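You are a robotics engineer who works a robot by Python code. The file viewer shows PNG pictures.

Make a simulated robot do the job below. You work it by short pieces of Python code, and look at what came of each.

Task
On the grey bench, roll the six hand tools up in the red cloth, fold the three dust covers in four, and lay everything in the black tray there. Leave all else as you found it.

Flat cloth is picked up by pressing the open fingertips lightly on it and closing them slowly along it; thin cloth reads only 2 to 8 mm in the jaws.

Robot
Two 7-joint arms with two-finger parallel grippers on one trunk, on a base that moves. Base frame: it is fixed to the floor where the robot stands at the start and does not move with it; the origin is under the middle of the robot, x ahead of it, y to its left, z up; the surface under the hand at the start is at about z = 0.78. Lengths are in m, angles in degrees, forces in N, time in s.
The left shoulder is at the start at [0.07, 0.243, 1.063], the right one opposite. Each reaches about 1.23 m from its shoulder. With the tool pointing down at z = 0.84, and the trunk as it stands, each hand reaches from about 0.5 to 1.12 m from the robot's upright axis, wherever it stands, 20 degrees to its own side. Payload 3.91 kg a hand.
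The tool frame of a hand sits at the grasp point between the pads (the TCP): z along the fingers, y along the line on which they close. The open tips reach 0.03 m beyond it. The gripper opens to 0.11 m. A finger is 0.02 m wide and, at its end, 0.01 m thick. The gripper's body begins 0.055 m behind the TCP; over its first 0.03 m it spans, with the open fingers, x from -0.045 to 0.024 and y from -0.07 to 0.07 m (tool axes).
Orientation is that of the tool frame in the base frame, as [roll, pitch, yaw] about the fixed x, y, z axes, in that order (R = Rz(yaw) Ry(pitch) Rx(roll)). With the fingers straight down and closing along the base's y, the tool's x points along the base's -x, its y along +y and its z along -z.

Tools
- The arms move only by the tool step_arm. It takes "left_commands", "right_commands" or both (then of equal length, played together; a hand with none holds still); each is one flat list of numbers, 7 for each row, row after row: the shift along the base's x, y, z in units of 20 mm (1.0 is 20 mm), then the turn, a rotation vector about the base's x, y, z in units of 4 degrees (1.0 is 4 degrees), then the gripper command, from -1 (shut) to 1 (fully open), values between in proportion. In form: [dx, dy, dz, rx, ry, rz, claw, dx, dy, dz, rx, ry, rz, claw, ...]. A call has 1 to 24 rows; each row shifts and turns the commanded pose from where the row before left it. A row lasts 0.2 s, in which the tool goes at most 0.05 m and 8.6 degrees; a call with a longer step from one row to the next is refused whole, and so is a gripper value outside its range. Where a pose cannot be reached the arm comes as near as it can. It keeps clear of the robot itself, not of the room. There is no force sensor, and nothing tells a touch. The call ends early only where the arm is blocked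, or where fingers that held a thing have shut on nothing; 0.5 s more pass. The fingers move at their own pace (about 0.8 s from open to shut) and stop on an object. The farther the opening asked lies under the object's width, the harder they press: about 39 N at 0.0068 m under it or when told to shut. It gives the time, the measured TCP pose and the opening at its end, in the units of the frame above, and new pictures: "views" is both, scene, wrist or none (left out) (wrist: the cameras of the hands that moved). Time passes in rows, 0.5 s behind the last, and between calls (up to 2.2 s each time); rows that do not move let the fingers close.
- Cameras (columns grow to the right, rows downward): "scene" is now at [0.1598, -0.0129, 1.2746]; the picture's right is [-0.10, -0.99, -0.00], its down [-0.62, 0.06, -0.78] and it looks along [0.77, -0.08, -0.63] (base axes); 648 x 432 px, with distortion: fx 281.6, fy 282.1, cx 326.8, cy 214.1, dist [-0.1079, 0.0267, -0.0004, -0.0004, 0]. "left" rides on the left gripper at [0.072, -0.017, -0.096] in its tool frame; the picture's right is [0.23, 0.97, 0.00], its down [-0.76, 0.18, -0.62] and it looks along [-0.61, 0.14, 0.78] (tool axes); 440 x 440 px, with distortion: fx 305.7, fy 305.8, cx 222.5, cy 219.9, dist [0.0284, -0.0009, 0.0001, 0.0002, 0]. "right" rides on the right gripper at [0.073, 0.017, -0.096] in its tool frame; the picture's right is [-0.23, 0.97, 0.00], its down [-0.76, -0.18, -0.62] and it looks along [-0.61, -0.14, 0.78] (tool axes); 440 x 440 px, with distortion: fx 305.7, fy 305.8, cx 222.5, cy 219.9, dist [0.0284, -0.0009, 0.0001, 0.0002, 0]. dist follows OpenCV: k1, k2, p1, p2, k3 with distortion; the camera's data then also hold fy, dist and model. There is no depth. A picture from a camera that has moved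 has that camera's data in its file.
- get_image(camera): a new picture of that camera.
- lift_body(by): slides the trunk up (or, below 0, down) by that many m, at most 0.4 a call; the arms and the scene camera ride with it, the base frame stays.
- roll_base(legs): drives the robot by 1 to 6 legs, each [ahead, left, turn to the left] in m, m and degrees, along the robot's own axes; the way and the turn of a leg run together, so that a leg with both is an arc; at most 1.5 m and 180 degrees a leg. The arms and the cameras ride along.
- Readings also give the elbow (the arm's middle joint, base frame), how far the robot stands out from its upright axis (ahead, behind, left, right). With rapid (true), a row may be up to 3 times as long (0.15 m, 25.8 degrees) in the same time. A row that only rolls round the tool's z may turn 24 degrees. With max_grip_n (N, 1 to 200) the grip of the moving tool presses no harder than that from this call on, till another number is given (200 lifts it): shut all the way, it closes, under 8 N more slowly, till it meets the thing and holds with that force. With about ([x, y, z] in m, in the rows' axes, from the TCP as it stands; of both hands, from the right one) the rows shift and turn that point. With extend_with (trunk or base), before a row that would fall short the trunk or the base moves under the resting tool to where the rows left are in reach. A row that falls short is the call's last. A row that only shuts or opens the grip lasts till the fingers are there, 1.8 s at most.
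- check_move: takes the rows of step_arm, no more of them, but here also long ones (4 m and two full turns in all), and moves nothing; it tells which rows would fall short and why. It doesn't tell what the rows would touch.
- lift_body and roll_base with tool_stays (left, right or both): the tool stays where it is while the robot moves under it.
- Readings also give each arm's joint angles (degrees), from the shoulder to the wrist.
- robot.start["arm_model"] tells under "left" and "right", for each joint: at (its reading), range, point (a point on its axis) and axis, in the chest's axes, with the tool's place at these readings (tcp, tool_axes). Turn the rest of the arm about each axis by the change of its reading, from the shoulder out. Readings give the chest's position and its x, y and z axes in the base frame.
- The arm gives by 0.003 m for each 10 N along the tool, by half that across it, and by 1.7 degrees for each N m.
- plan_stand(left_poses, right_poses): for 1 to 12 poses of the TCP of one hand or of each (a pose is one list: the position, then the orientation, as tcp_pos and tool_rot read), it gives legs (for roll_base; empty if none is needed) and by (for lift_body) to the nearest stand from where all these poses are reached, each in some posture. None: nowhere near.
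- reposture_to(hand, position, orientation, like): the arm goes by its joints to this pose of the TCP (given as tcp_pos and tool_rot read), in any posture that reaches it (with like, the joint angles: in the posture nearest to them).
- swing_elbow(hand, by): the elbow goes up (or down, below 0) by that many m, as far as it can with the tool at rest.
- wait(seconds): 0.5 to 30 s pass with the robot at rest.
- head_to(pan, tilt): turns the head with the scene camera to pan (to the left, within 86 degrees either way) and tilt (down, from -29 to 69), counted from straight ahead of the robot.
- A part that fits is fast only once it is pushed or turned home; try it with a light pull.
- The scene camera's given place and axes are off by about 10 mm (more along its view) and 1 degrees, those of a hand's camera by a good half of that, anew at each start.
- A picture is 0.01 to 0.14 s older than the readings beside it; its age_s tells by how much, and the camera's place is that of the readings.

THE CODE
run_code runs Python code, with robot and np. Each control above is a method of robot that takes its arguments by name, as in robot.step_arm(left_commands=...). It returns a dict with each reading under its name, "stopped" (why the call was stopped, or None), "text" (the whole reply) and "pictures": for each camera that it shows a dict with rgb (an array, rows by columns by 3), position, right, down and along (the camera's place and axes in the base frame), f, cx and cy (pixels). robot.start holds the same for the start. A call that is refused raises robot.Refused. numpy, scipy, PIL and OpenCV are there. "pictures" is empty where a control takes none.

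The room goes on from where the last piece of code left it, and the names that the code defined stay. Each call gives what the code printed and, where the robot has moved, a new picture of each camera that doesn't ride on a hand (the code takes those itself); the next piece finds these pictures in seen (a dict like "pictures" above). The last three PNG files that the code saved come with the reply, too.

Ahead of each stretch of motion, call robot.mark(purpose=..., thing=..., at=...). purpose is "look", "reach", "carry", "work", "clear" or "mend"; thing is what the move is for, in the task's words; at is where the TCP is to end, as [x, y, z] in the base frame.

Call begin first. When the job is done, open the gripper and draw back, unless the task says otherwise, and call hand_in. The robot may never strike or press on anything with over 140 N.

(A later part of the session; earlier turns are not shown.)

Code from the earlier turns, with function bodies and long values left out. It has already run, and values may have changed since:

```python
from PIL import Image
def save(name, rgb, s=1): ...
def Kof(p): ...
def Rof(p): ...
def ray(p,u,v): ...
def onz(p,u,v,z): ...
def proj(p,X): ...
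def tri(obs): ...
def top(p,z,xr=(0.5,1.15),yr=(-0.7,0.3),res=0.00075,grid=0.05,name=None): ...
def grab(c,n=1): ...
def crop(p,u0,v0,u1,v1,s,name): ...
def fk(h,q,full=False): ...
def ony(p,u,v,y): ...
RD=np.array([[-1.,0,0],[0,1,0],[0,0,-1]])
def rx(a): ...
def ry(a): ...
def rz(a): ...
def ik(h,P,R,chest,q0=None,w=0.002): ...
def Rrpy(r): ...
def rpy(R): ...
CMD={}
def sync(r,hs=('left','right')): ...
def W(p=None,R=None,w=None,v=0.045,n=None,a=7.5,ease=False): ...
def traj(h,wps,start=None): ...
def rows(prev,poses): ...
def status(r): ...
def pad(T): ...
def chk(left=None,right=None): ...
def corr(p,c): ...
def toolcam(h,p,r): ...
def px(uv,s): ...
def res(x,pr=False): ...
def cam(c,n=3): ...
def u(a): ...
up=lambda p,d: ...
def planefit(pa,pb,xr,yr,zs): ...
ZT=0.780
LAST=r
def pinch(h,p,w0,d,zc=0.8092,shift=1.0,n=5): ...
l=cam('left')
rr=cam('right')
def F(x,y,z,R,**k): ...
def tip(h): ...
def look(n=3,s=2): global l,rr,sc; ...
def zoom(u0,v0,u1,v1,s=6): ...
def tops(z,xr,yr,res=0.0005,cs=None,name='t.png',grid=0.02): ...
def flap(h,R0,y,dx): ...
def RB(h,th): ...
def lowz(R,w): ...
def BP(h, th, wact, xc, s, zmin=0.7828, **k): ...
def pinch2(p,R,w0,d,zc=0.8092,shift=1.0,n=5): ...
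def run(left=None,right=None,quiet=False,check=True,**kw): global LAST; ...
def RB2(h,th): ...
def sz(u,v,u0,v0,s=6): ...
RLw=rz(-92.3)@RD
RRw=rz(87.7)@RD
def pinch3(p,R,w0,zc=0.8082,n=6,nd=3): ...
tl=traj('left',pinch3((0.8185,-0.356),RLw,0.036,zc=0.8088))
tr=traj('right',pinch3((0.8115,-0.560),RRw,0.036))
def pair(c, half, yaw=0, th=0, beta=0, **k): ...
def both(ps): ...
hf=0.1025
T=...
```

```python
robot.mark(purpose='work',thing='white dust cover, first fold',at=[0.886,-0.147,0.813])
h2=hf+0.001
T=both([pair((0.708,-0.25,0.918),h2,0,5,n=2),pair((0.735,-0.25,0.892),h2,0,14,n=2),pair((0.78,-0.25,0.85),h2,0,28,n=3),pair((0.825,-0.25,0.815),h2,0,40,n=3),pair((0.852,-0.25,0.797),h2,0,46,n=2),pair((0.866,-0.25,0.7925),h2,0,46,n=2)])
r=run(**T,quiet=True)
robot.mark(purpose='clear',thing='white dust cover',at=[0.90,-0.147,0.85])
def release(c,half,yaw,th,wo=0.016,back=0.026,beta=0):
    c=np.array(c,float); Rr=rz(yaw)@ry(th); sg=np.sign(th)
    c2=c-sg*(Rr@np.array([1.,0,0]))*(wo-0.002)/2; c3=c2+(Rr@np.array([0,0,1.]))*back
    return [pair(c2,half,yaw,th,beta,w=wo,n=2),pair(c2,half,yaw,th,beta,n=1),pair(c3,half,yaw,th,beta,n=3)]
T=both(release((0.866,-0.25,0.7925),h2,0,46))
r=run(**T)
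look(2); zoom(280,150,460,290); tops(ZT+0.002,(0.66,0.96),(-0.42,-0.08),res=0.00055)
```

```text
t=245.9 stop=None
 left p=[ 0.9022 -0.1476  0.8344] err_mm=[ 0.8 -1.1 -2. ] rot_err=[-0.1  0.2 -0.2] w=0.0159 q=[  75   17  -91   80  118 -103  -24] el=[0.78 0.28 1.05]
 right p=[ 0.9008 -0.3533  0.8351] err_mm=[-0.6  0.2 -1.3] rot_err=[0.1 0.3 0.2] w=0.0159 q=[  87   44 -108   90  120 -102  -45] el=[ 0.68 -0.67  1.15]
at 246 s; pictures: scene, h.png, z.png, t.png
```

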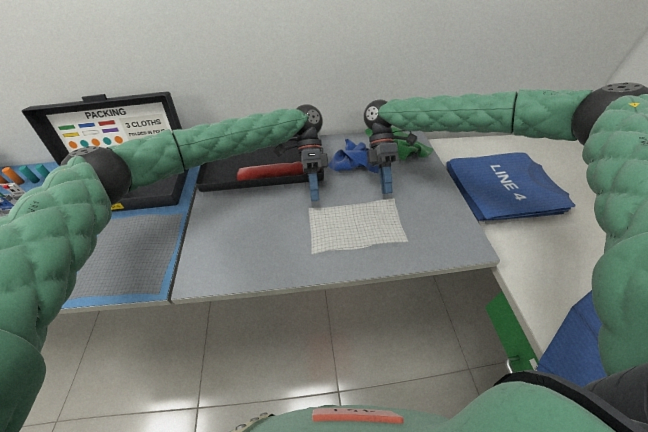

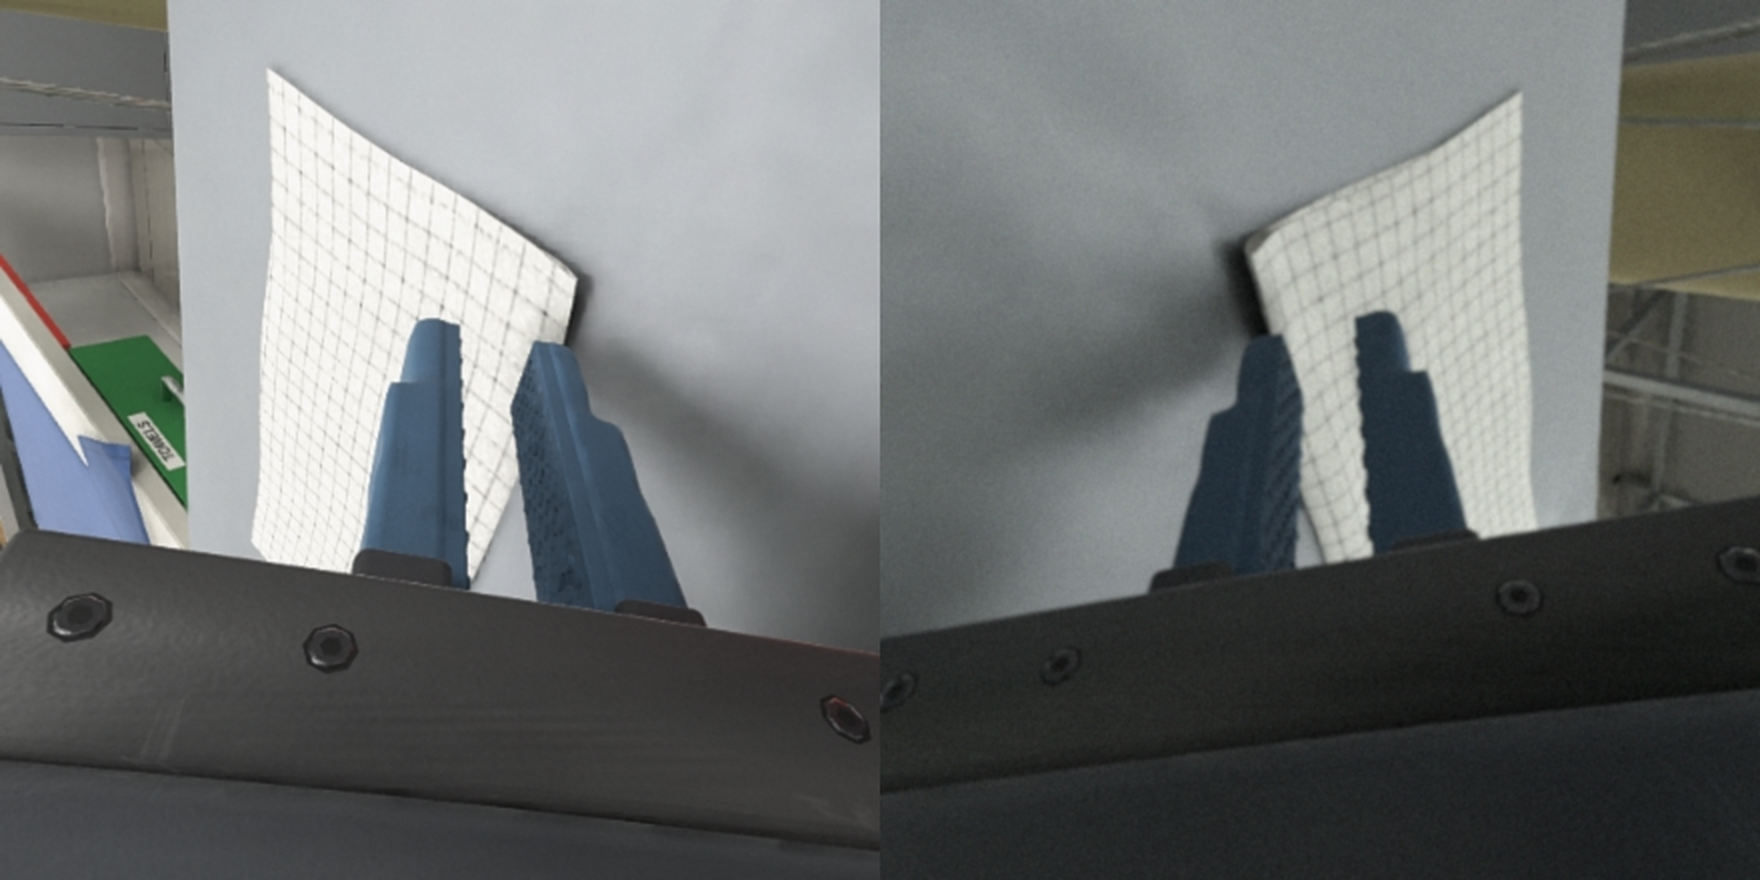

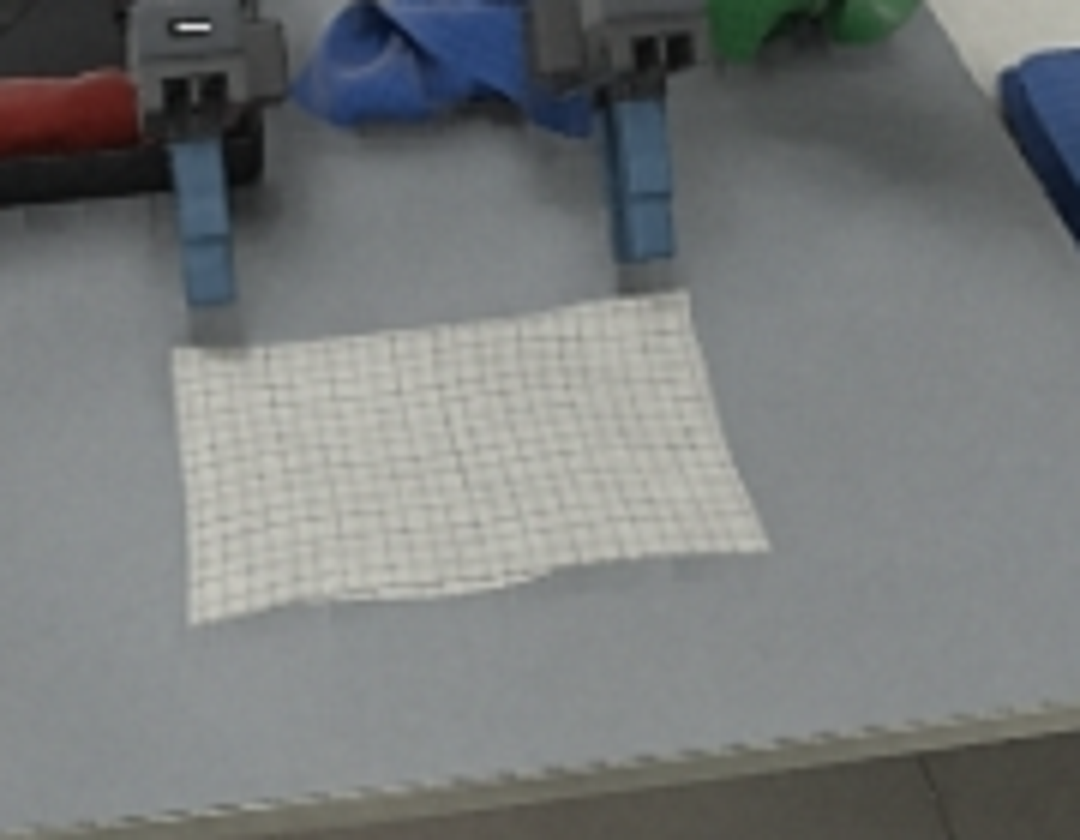

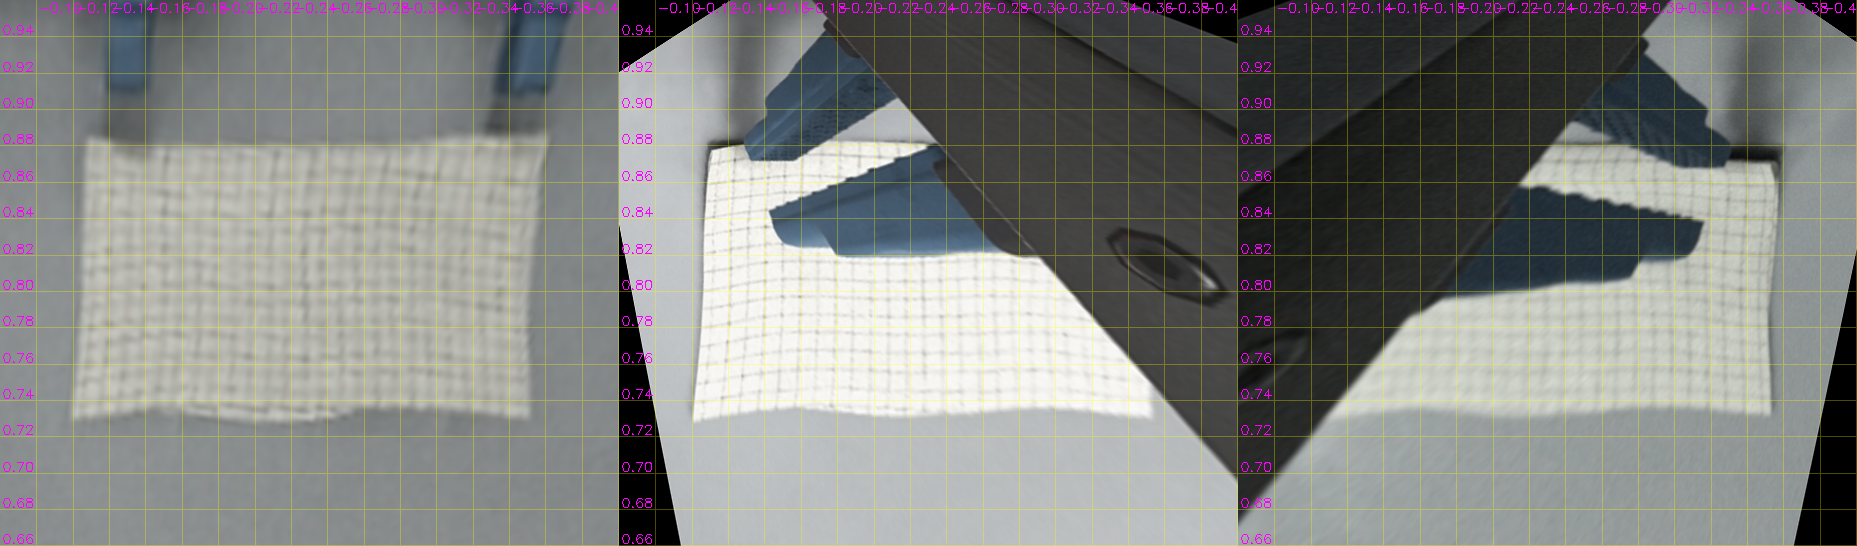

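```python
look(3)
Image.fromarray(np.asarray(sc['rgb']).astype(np.uint8)).resize((1296,864),Image.LANCZOS).save('s.png')
top(sc,0.782,(0.62,1.26),(-0.62,0.24),res=0.00075,grid=0.05,name='t.png')
print(LAST['text'])
```

```text
clock: 245.9
left_tcp_pos: [0.9022, -0.1476, 0.8344]
left_tool_rot: [-133.8, 0.1, 89.8]
left_width: 0.0159
left_joint angles: [75.1, 16.6, -90.7, 79.7, 117.9, -102.8, -24.3]
left_elbow: [0.778, 0.282, 1.048]
right_tcp_pos: [0.9008, -0.3533, 0.8351]
right_tool_rot: [133.7, 0.1, -89.8]
right_width: 0.0159
right_joint angles: [86.7, 43.9, -107.8, 90.4, 119.9, -102.5, -45.0]
right_elbow: [0.683, -0.671, 1.15]
left joints allow a turn about the tool's z of: [150.0, -220.0]
right joints allow a turn about the tool's z of: [230.0, -130.0]
trunk travel left (down, up): [-0.629, 0.311]
robot x, y, heading: [0.1962, -0.0805, 0.1]
stands out: [0.91, 0.27, 0.44, 0.69]
chest position: [0.2119, -0.0838, 1.1838]
chest axes: [[0.9999, 0.0032, -0.0113], [-0.0032, 1.0, 0.0023], [0.0113, -0.0022, 0.9999]]
head pan, tilt: [-8.1, 47.9]
at 246 s; pictures: h.png, s.png, t.png
```

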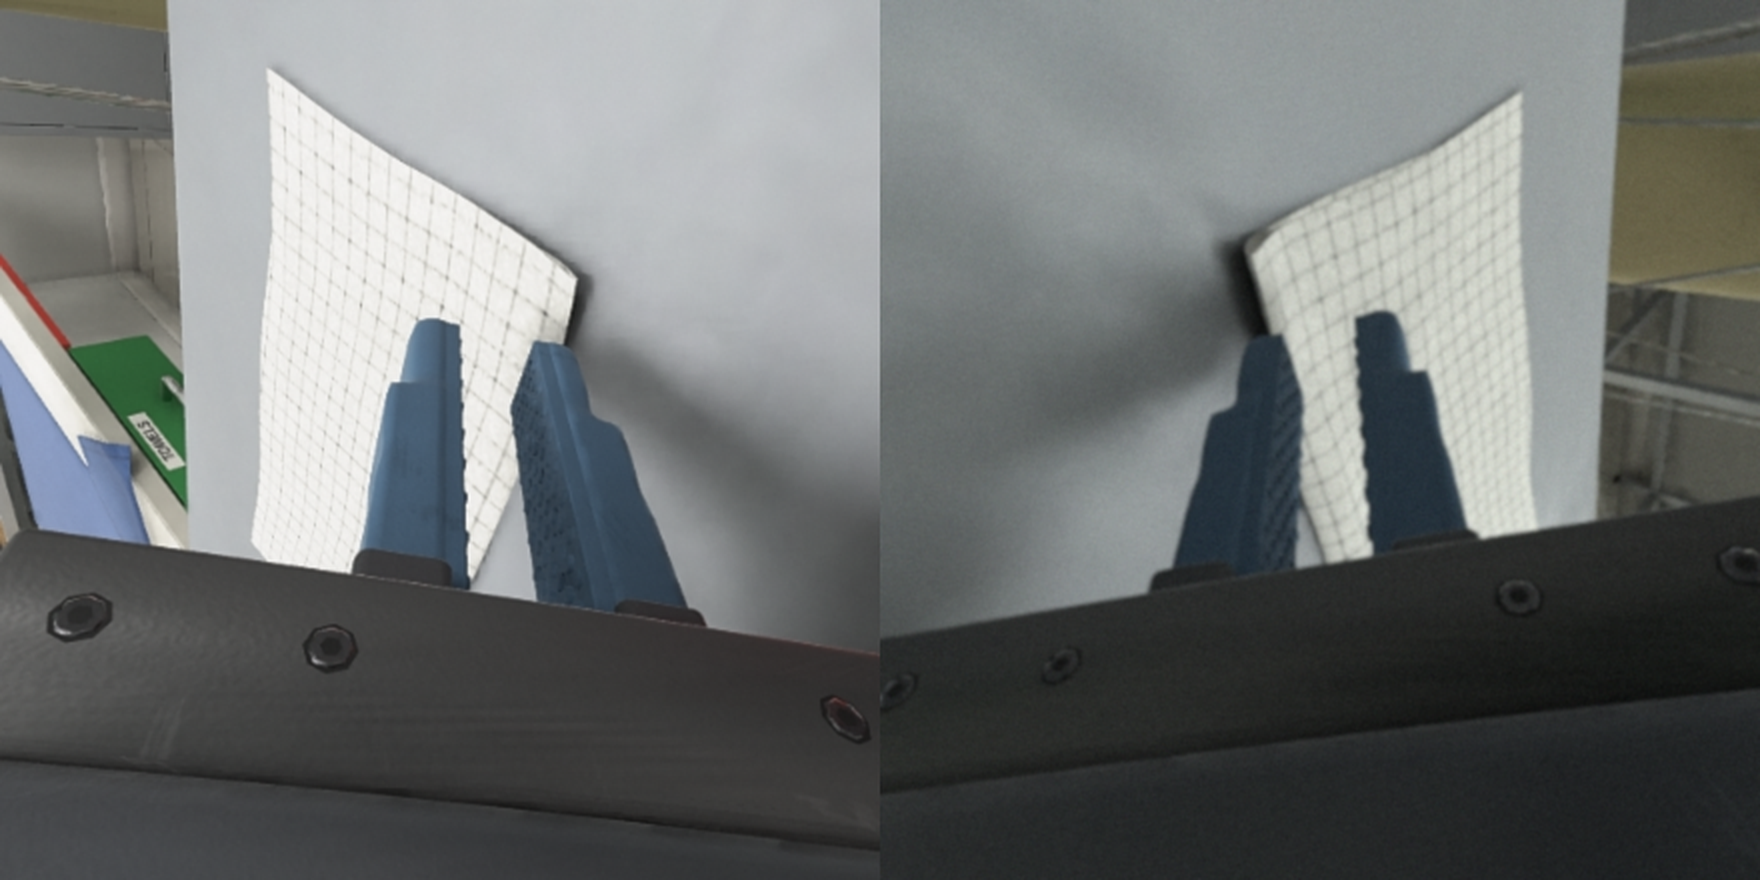

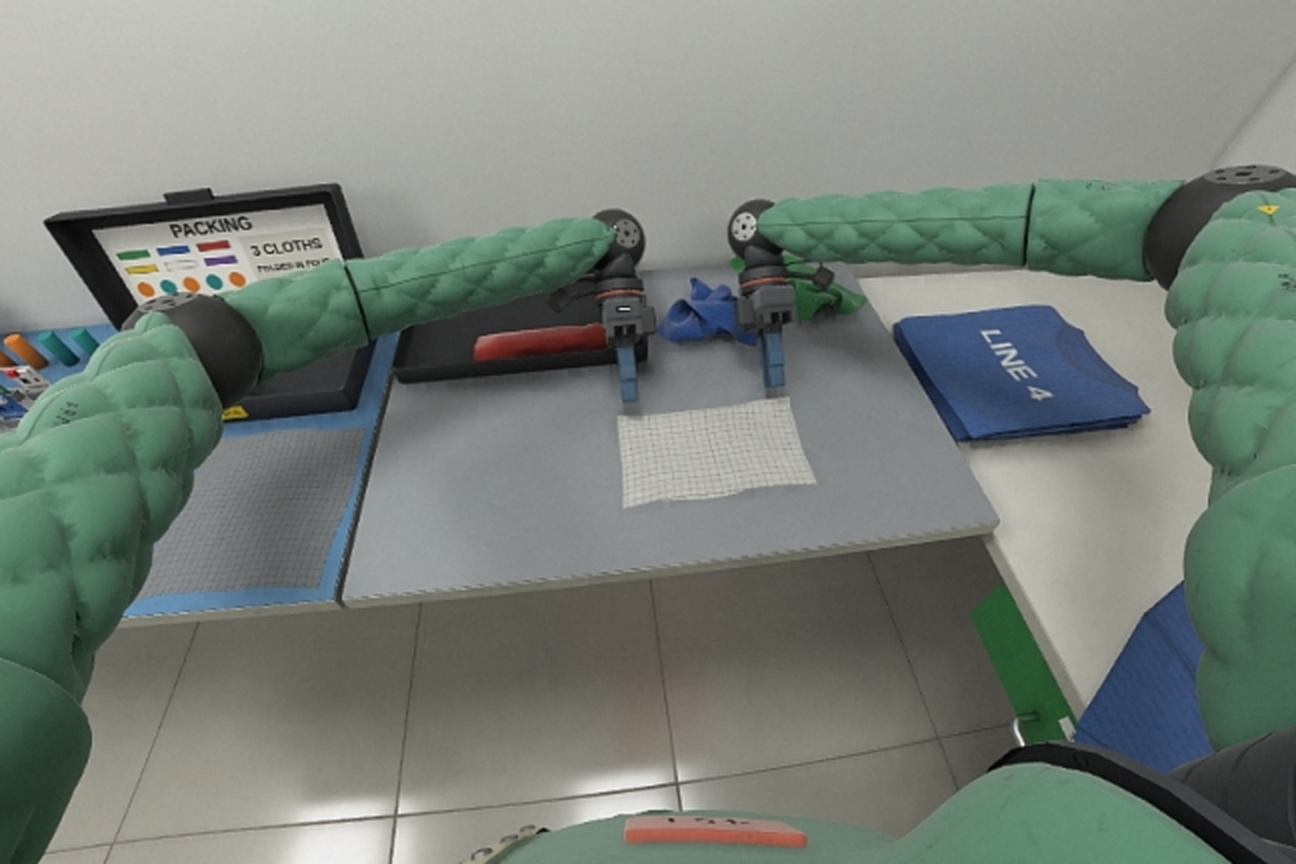

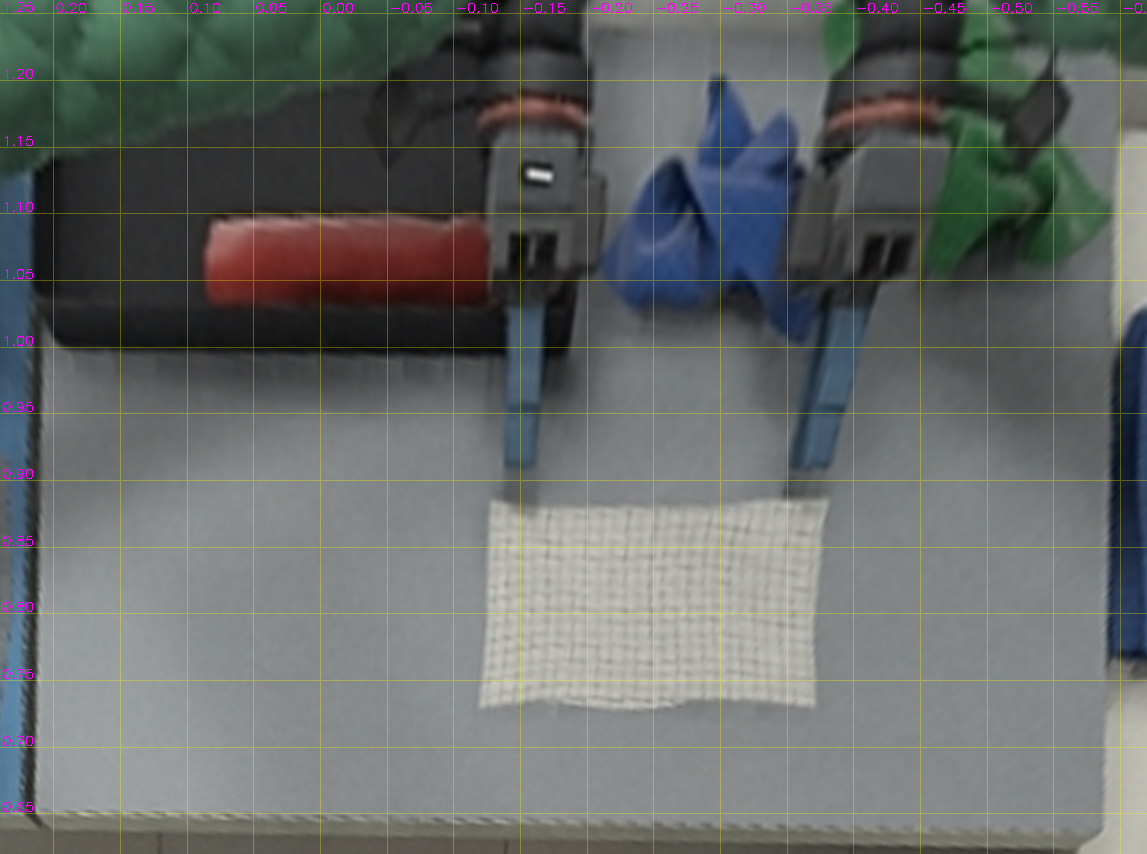

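```python
c0=np.array([0.807,-0.250,0.83])
ps=[pair([0.85,-0.25,0.84],0.092,25,25,w=0.026,n=4),pair([0.82,-0.25,0.845],0.075,60,8,w=0.034,n=5),pair(c0,0.061,88,0,w=0.036,n=4)]
T=both(ps)
r=chk(T['left'],T['right'])
for hf in (0.058,0.055):
    T2=both(ps+[pair([0.807,-0.25,0.78],hf,88,0,n=3)]); chk(T2['left'],T2['right'])
```

```text
every row is in reach
every row is in reach
every row is in reach
at 246 s; pictures: scene
```

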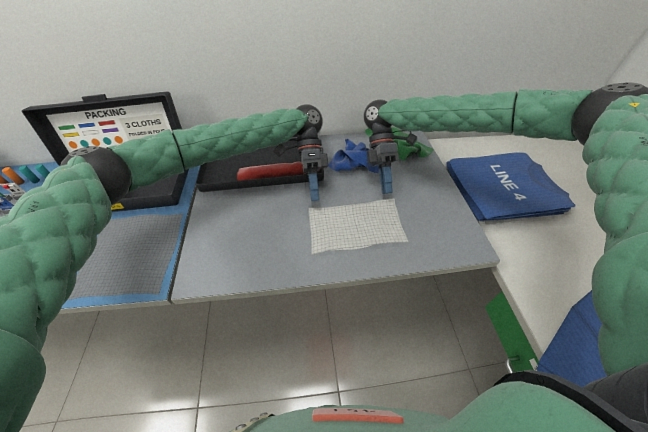

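```python
for hf in (0.05,0.04,0.02):
    T2=both(ps+[pair([0.807,-0.25,0.78],hf,88,0,n=3)]); print(hf); chk(T2['left'],T2['right'])
```

```text
0.05
every row is in reach
0.04
left hand would fall short: row 15, 16 (row 15: the arm would meet the other arm; short by 0.007 m and 0.0 degrees; another posture of the arm reaches the last pose; with extend_with the robot looks for a place from which the rows are in reach)
right hand would fall short: row 16 (row 16: the arm would meet the other arm; short by 0.01 m and 0.0 degrees; another posture of the arm reaches the last pose; with extend_with the robot looks for a place from which the rows are in reach)
0.02
left hand would fall short: row 14, 15 (row 14: the arm would meet the other arm; short by 0.004 m and 0.0 degrees; another posture of the arm reaches the last pose; with extend_with the robot looks for a place from which the rows are in reach)
right hand would fall short: row 15 (row 15: the arm would meet the other arm; short by 0.012 m and 0.0 degrees; another posture of the arm reaches the last pose; with extend_with the robot looks for a place from which the rows are in reach)
at 246 s; pictures: scene
```

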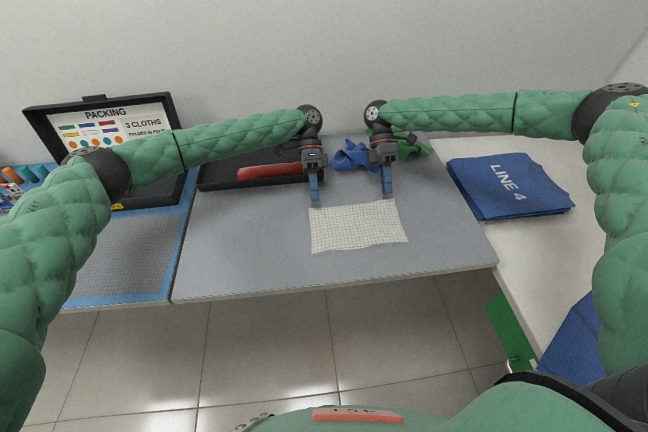

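```python
ps=[pair([0.85,-0.25,0.838],0.092,25,25,w=0.026,n=4),pair([0.82,-0.25,0.84],0.075,60,8,w=0.034,n=5),pair([0.807,-0.25,0.825],0.057,88,0,w=0.036,n=4)]
robot.mark(purpose='reach',thing='white dust cover',at=[0.75,-0.248,0.809])
run(**both(ps))
look(3); tops(0.784,(0.70,0.91),(-0.40,-0.10),res=0.0005,cs=[l,rr])
```

```text
t=249.1 stop=None
 left p=[ 0.7499 -0.249   0.853 ] err_mm=[-0.1 -1.  -2. ] rot_err=[ 0.3 -0.2  0.1] w=0.0351 q=[  84   12 -100  113   80  -82  100] el=[0.8  0.24 1.13]
 right p=[ 0.8628 -0.2513  0.854 ] err_mm=[-1.2  0.7 -1. ] rot_err=[-0.1  0.   0. ] w=0.0340 q=[  90   47 -105  118   82  -76 -106] el=[ 0.66 -0.7   1.17]
at 249 s; pictures: scene, h.png, t.png
```

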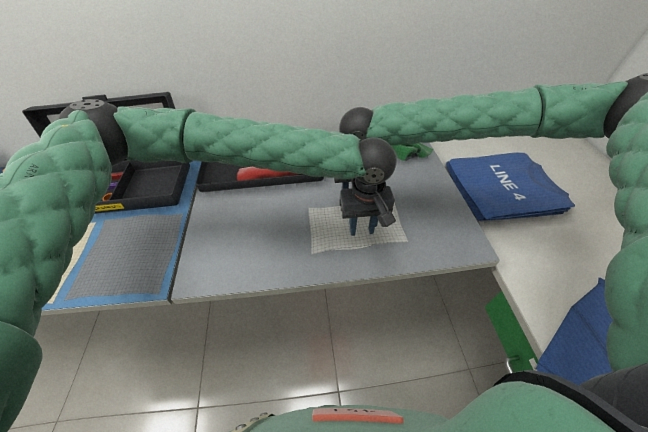

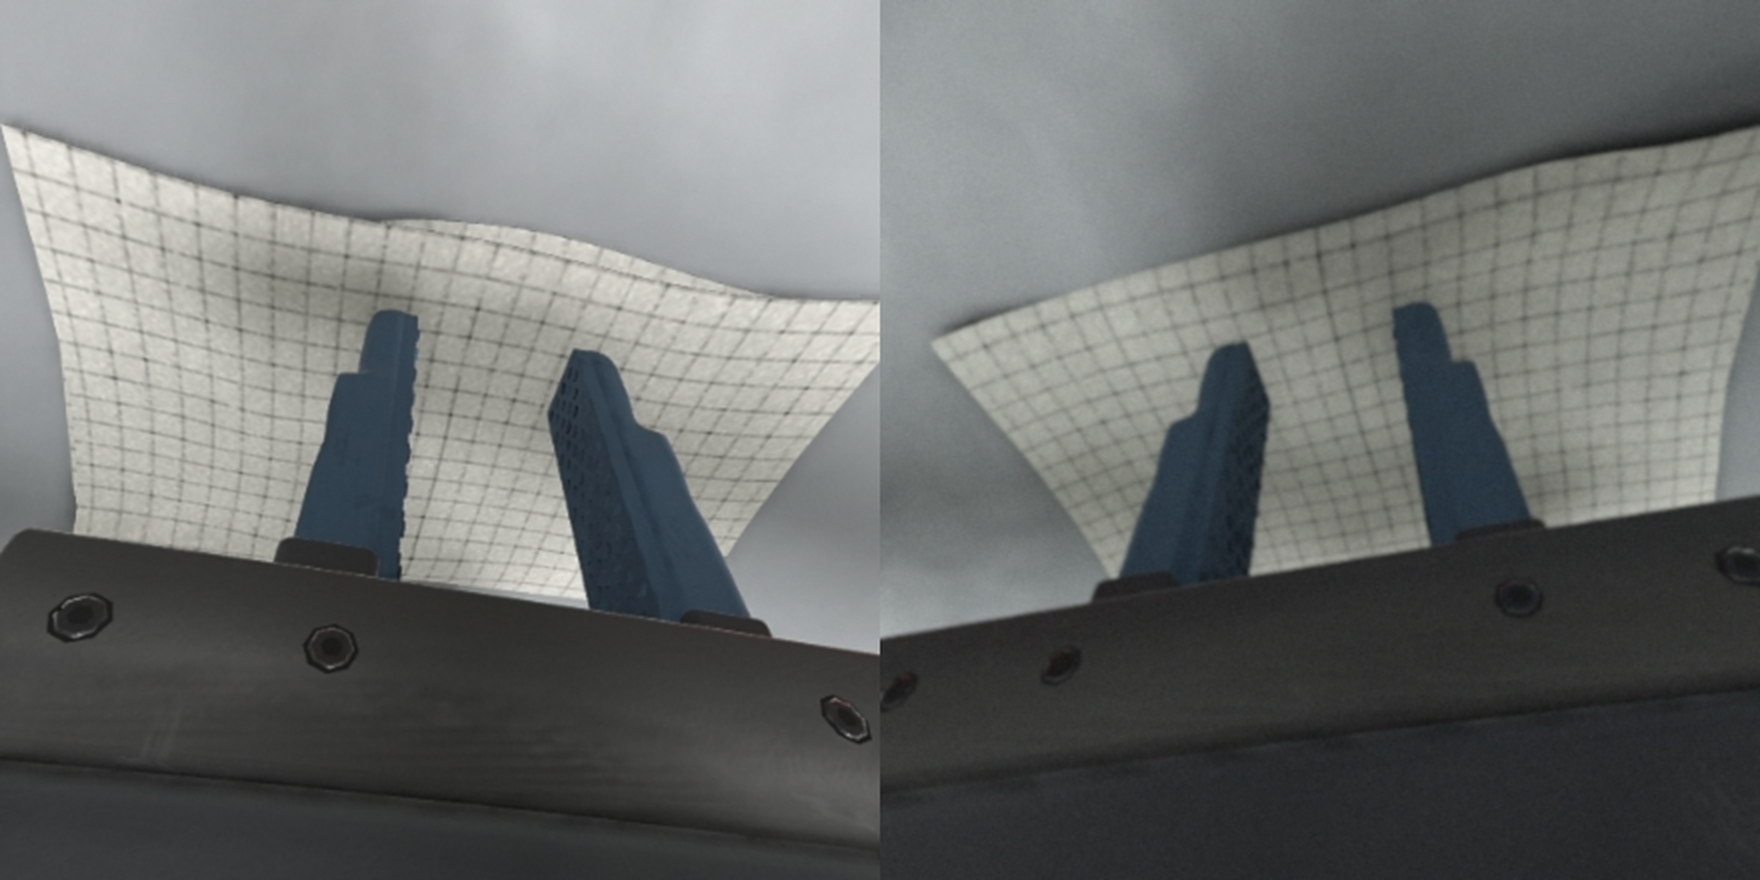

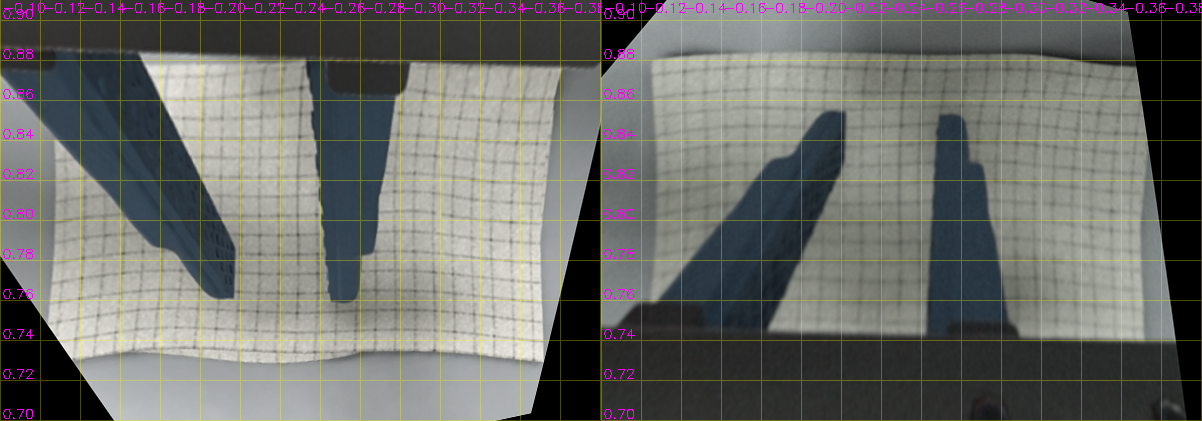

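```python
pl=[0.750,-0.248]; pr=[0.864,-0.252]
run(left=traj('left',pinch3(pl,CMD['left'][1],0.038,zc=0.8088,n=7)),right=traj('right',pinch3(pr,CMD['right'][1],0.038,zc=0.8088,n=7)))
look(3)
```

```text
t=257.4 stop=None
 left p=[ 0.7502 -0.2497  0.8119] err_mm=[ 0.2 -1.7  3.1] rot_err=[0.  0.1 0.1] w=0.0038 q=[  82   12 -102  111   77  -80   99] el=[0.8  0.24 1.1 ]
 right p=[ 0.8636 -0.2513  0.812 ] err_mm=[-0.4  0.7  3.2] rot_err=[ 0.1 -0.1  0.1] w=0.0073 q=[  87   46 -107  116   79  -74 -107] el=[ 0.67 -0.69  1.15]
at 257 s; pictures: scene, h.png
```

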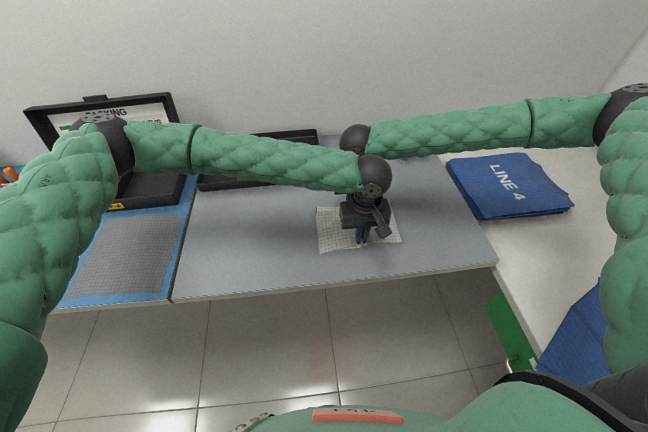

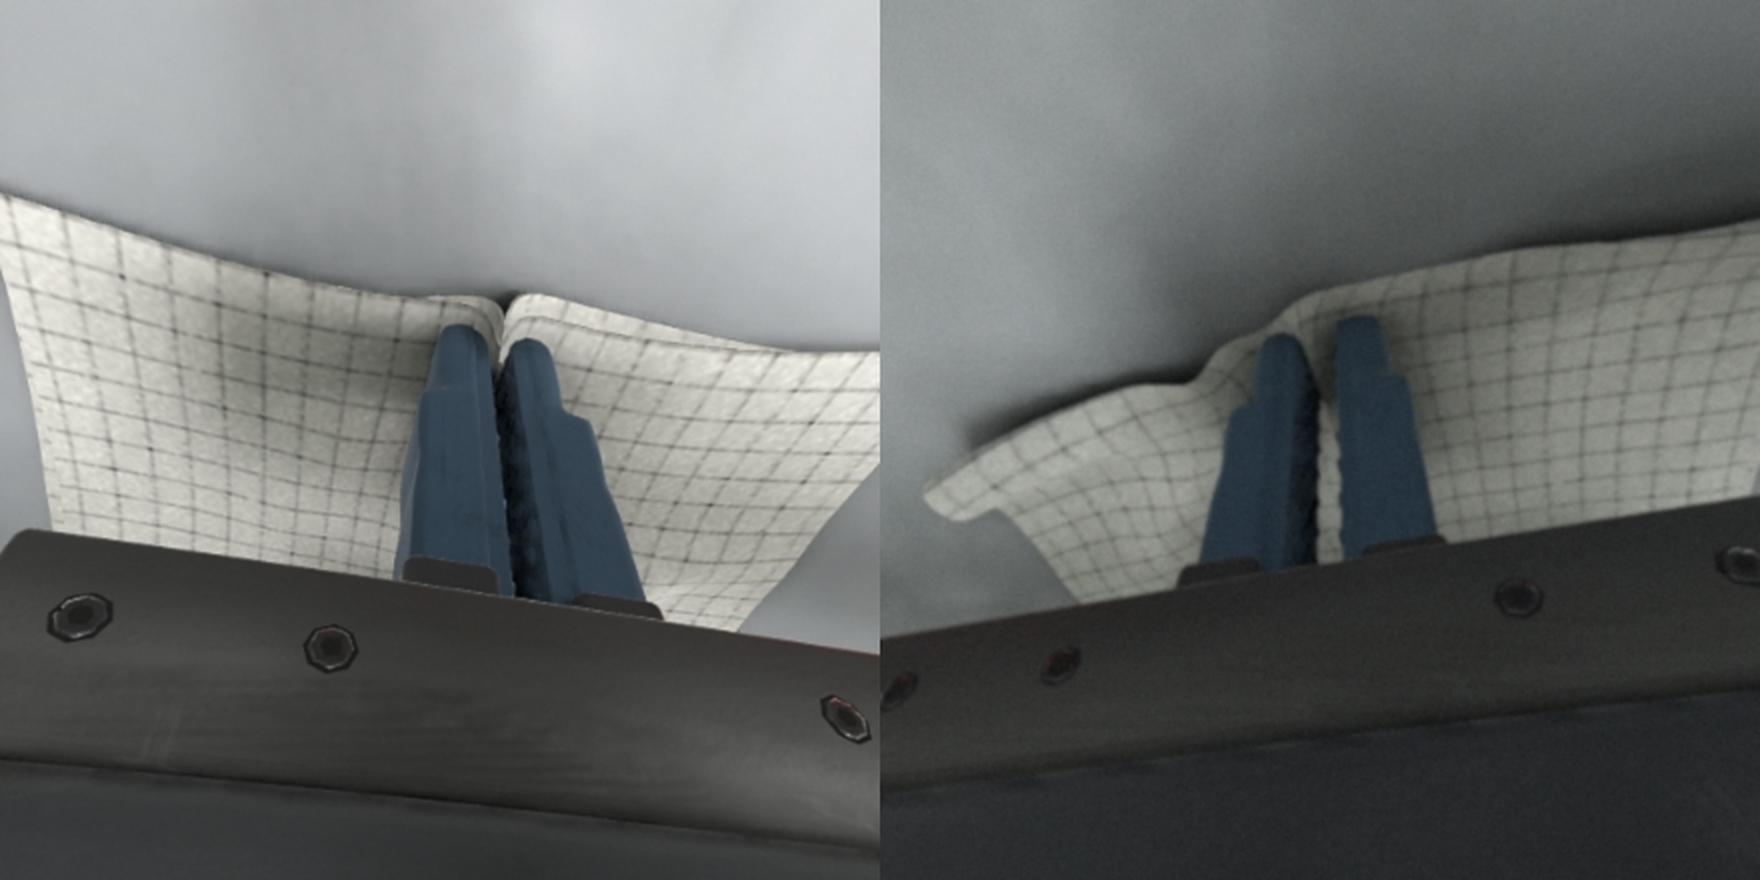

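```python
robot.mark(purpose='work',thing='white dust cover',at=[0.83,-0.22,0.99])
ps=[pair([0.807,-0.25,0.80],0.057,88,0,n=2),pair([0.807,-0.25,0.90],0.057,88,0,n=5),pair([0.83,-0.24,0.945],0.057,70,0,n=3),pair([0.89,-0.21,0.96],0.057,35,-8,n=5)]
run(**both(ps))
look(3); zoom(270,130,430,250)
```

```text
t=260.8 stop=None
 left p=[ 0.8539 -0.1666  0.9881] err_mm=[ 0.  -0.9 -1.6] rot_err=[-0.   0.  -0.2] w=0.0035 q=[ 95  20 -96 111  86 -89  35] el=[0.78 0.32 1.23]
 right p=[ 0.9184 -0.2579  0.9887] err_mm=[-0.9  1.2 -1. ] rot_err=[-0.3 -0.1 -0. ] w=0.0019 q=[ 98  49 -99 116  88 -78 -58] el=[ 0.65 -0.71  1.23]
at 263 s; pictures: scene, h.png, z.png
```

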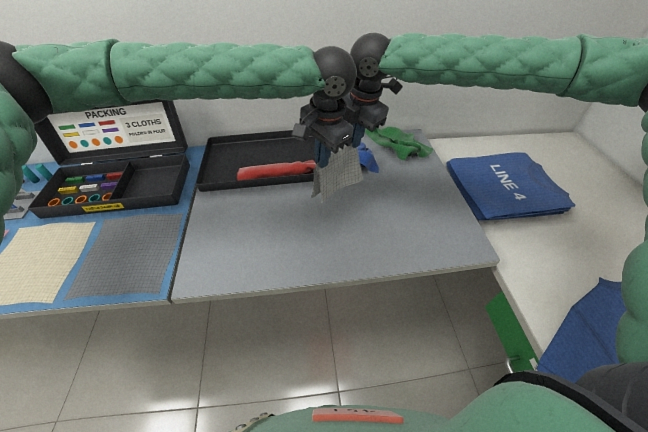

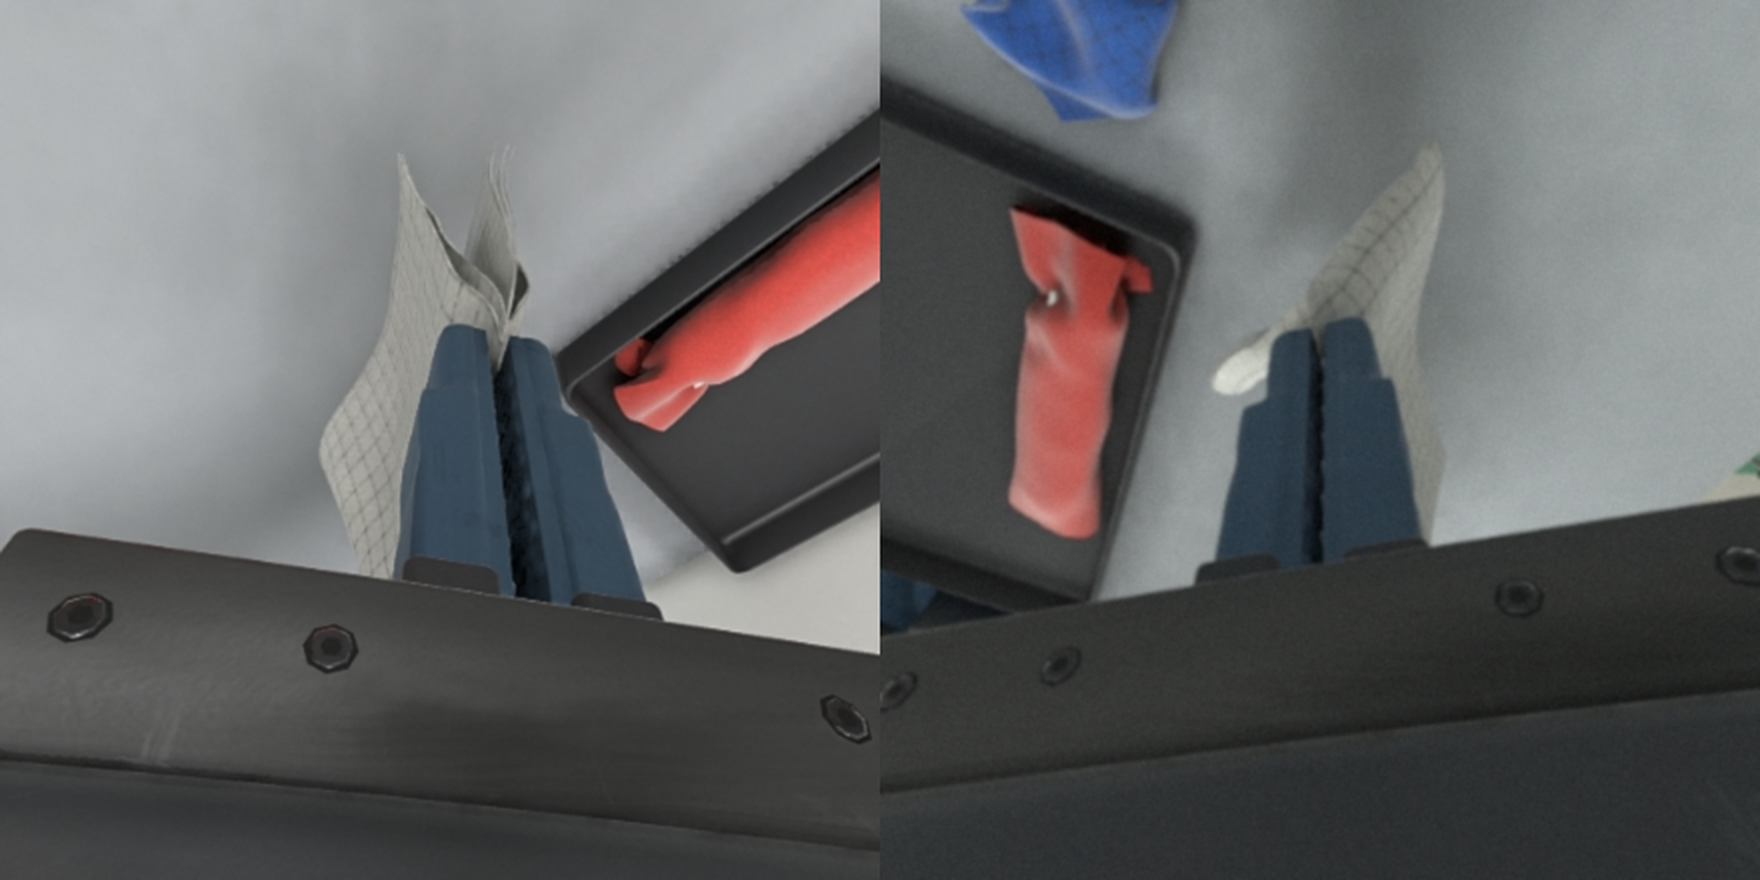

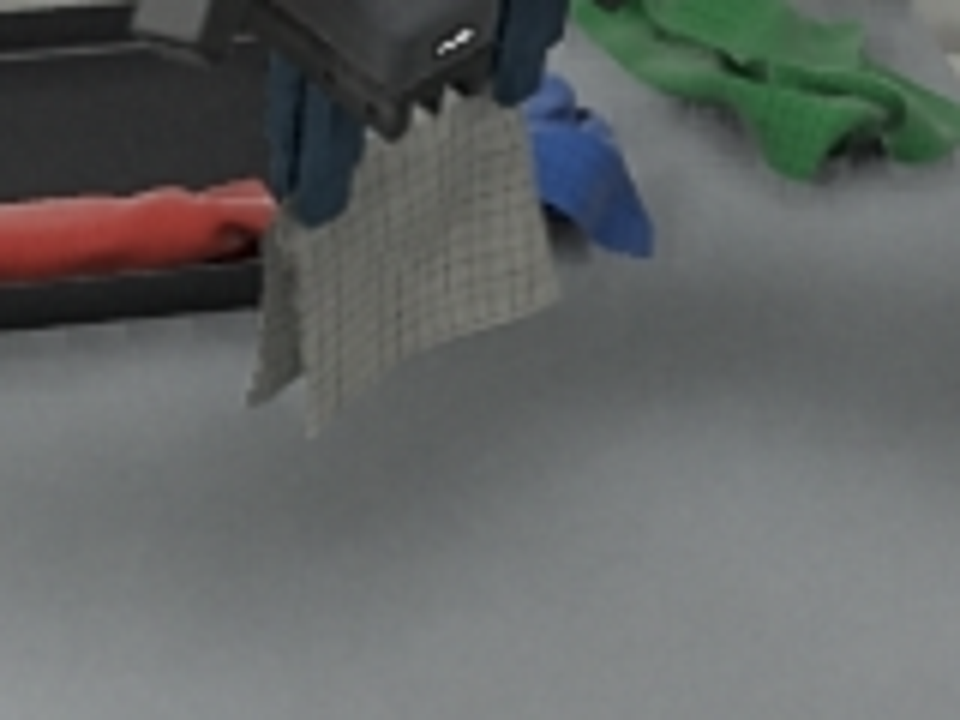

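```python
def S(u_,v_,u0,v0,s=6): return (u0+(u_+0.5)/s-0.5, v0+(v_+0.5)/s-0.5)
def H(u_,v_): 
    return (l,(u_+0.5)/2-0.5,(v_+0.5)/2-0.5) if u_<880 else (rr,(u_-880+0.5)/2-0.5,(v_+0.5)/2-0.5)
c=(tip('left')+tip('right'))/2
def loc(X): return np.round(rz(-35)@(X-c),3)
for nm,ob in [('near L',[(sc,*S(312,437,270,130)),H(402,153)]),('far L',[(sc,*S(248,405,270,130)),H(505,147)]),('near R',[(sc,*S(560,300,270,130)),H(322,452),H(1437,143)])]:
    X,res=tri(ob); print(nm,X.round(3),loc(X),np.round(res,4))
for z in (0.85,0.86,0.87,0.88,0.89): 
    X=onz(*H(1215,385),z); print(z,loc(X),np.linalg.norm(X-tip('right')))
top(sc,0.817,(0.9,1.3),(-0.25,0.45),res=0.0006,grid=0.05,name='t.png');
```

```text
near L [ 0.836 -0.16   0.847] [-0.015  0.071 -0.113] [0.0006 0.0006]
far L [ 0.861 -0.134  0.846] [ 0.02   0.079 -0.114] [0.002 0.002]
near R [ 0.907 -0.285  0.845] [-0.029 -0.072 -0.115] [0.0008 0.0007 0.0003]
0.85 [ 0.09   0.015 -0.11 ] 0.15894226102100317
0.86 [ 0.084  0.008 -0.1  ] 0.14619937841260497
0.87 [ 0.079  0.002 -0.09 ] 0.13349704718152822
0.88 [ 0.073 -0.004 -0.08 ] 0.1208480550622724
0.89 [ 0.068 -0.01  -0.07 ] 0.10827109802099837
at 263 s; pictures: t.png
```

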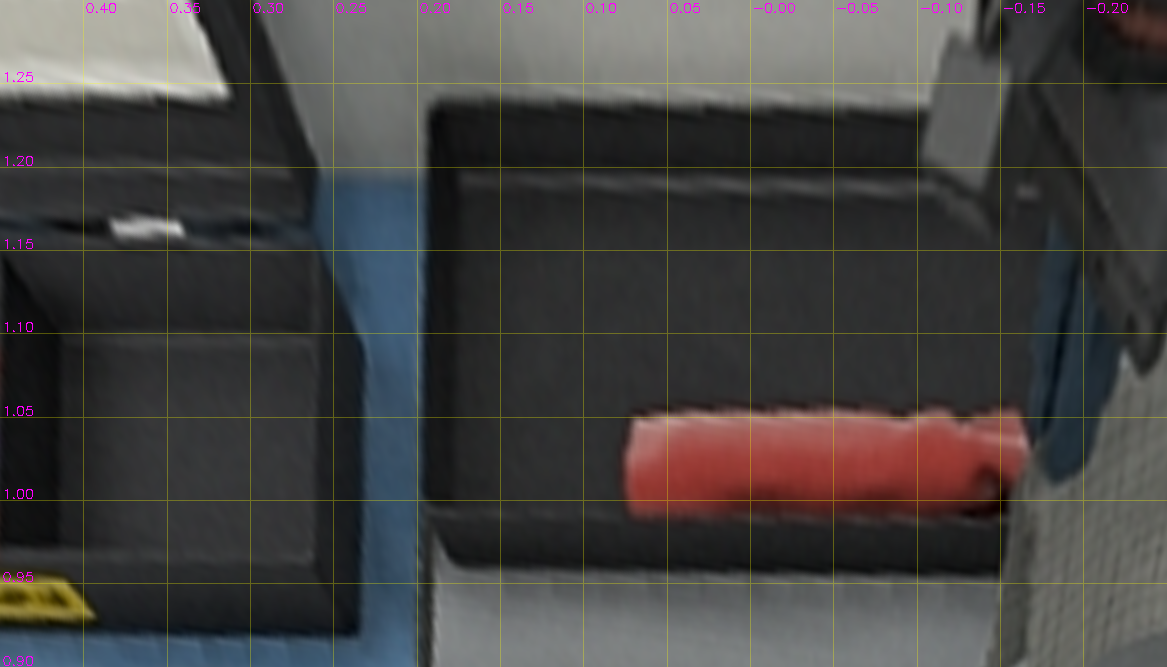

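```python
robot.mark(purpose='carry',thing='white dust cover',at=[1.09,-0.04,0.825])
ps=[pair([0.99,-0.15,0.962],0.057,8,-14,n=4),pair([1.10,-0.105,0.955],0.057,0,-21,n=4),pair([1.165,-0.097,0.93],0.057,0,-27,n=3),pair([1.203,-0.097,0.912],0.057,0,-31,n=3)]
run(**both(ps))
look(3); zoom(250,90,410,210)
```

```text
t=267.3 stop=None
 left p=[ 1.1888 -0.0412  0.9352] err_mm=[ 1.3 -1.2 -2.5] rot_err=[-0.3 -0.1  0.1] w=0.0035 q=[  91   24 -100   81   63  -65  -24] el=[0.78 0.35 1.19]
 right p=[ 1.1869 -0.1528  0.9368] err_mm=[-0.6  1.2 -0.9] rot_err=[-0.   0.2  0.1] w=0.0019 q=[  92   27 -101   83   64  -64  -25] el=[ 0.77 -0.54  1.2 ]
at 268 s; pictures: scene, h.png, z.png
```

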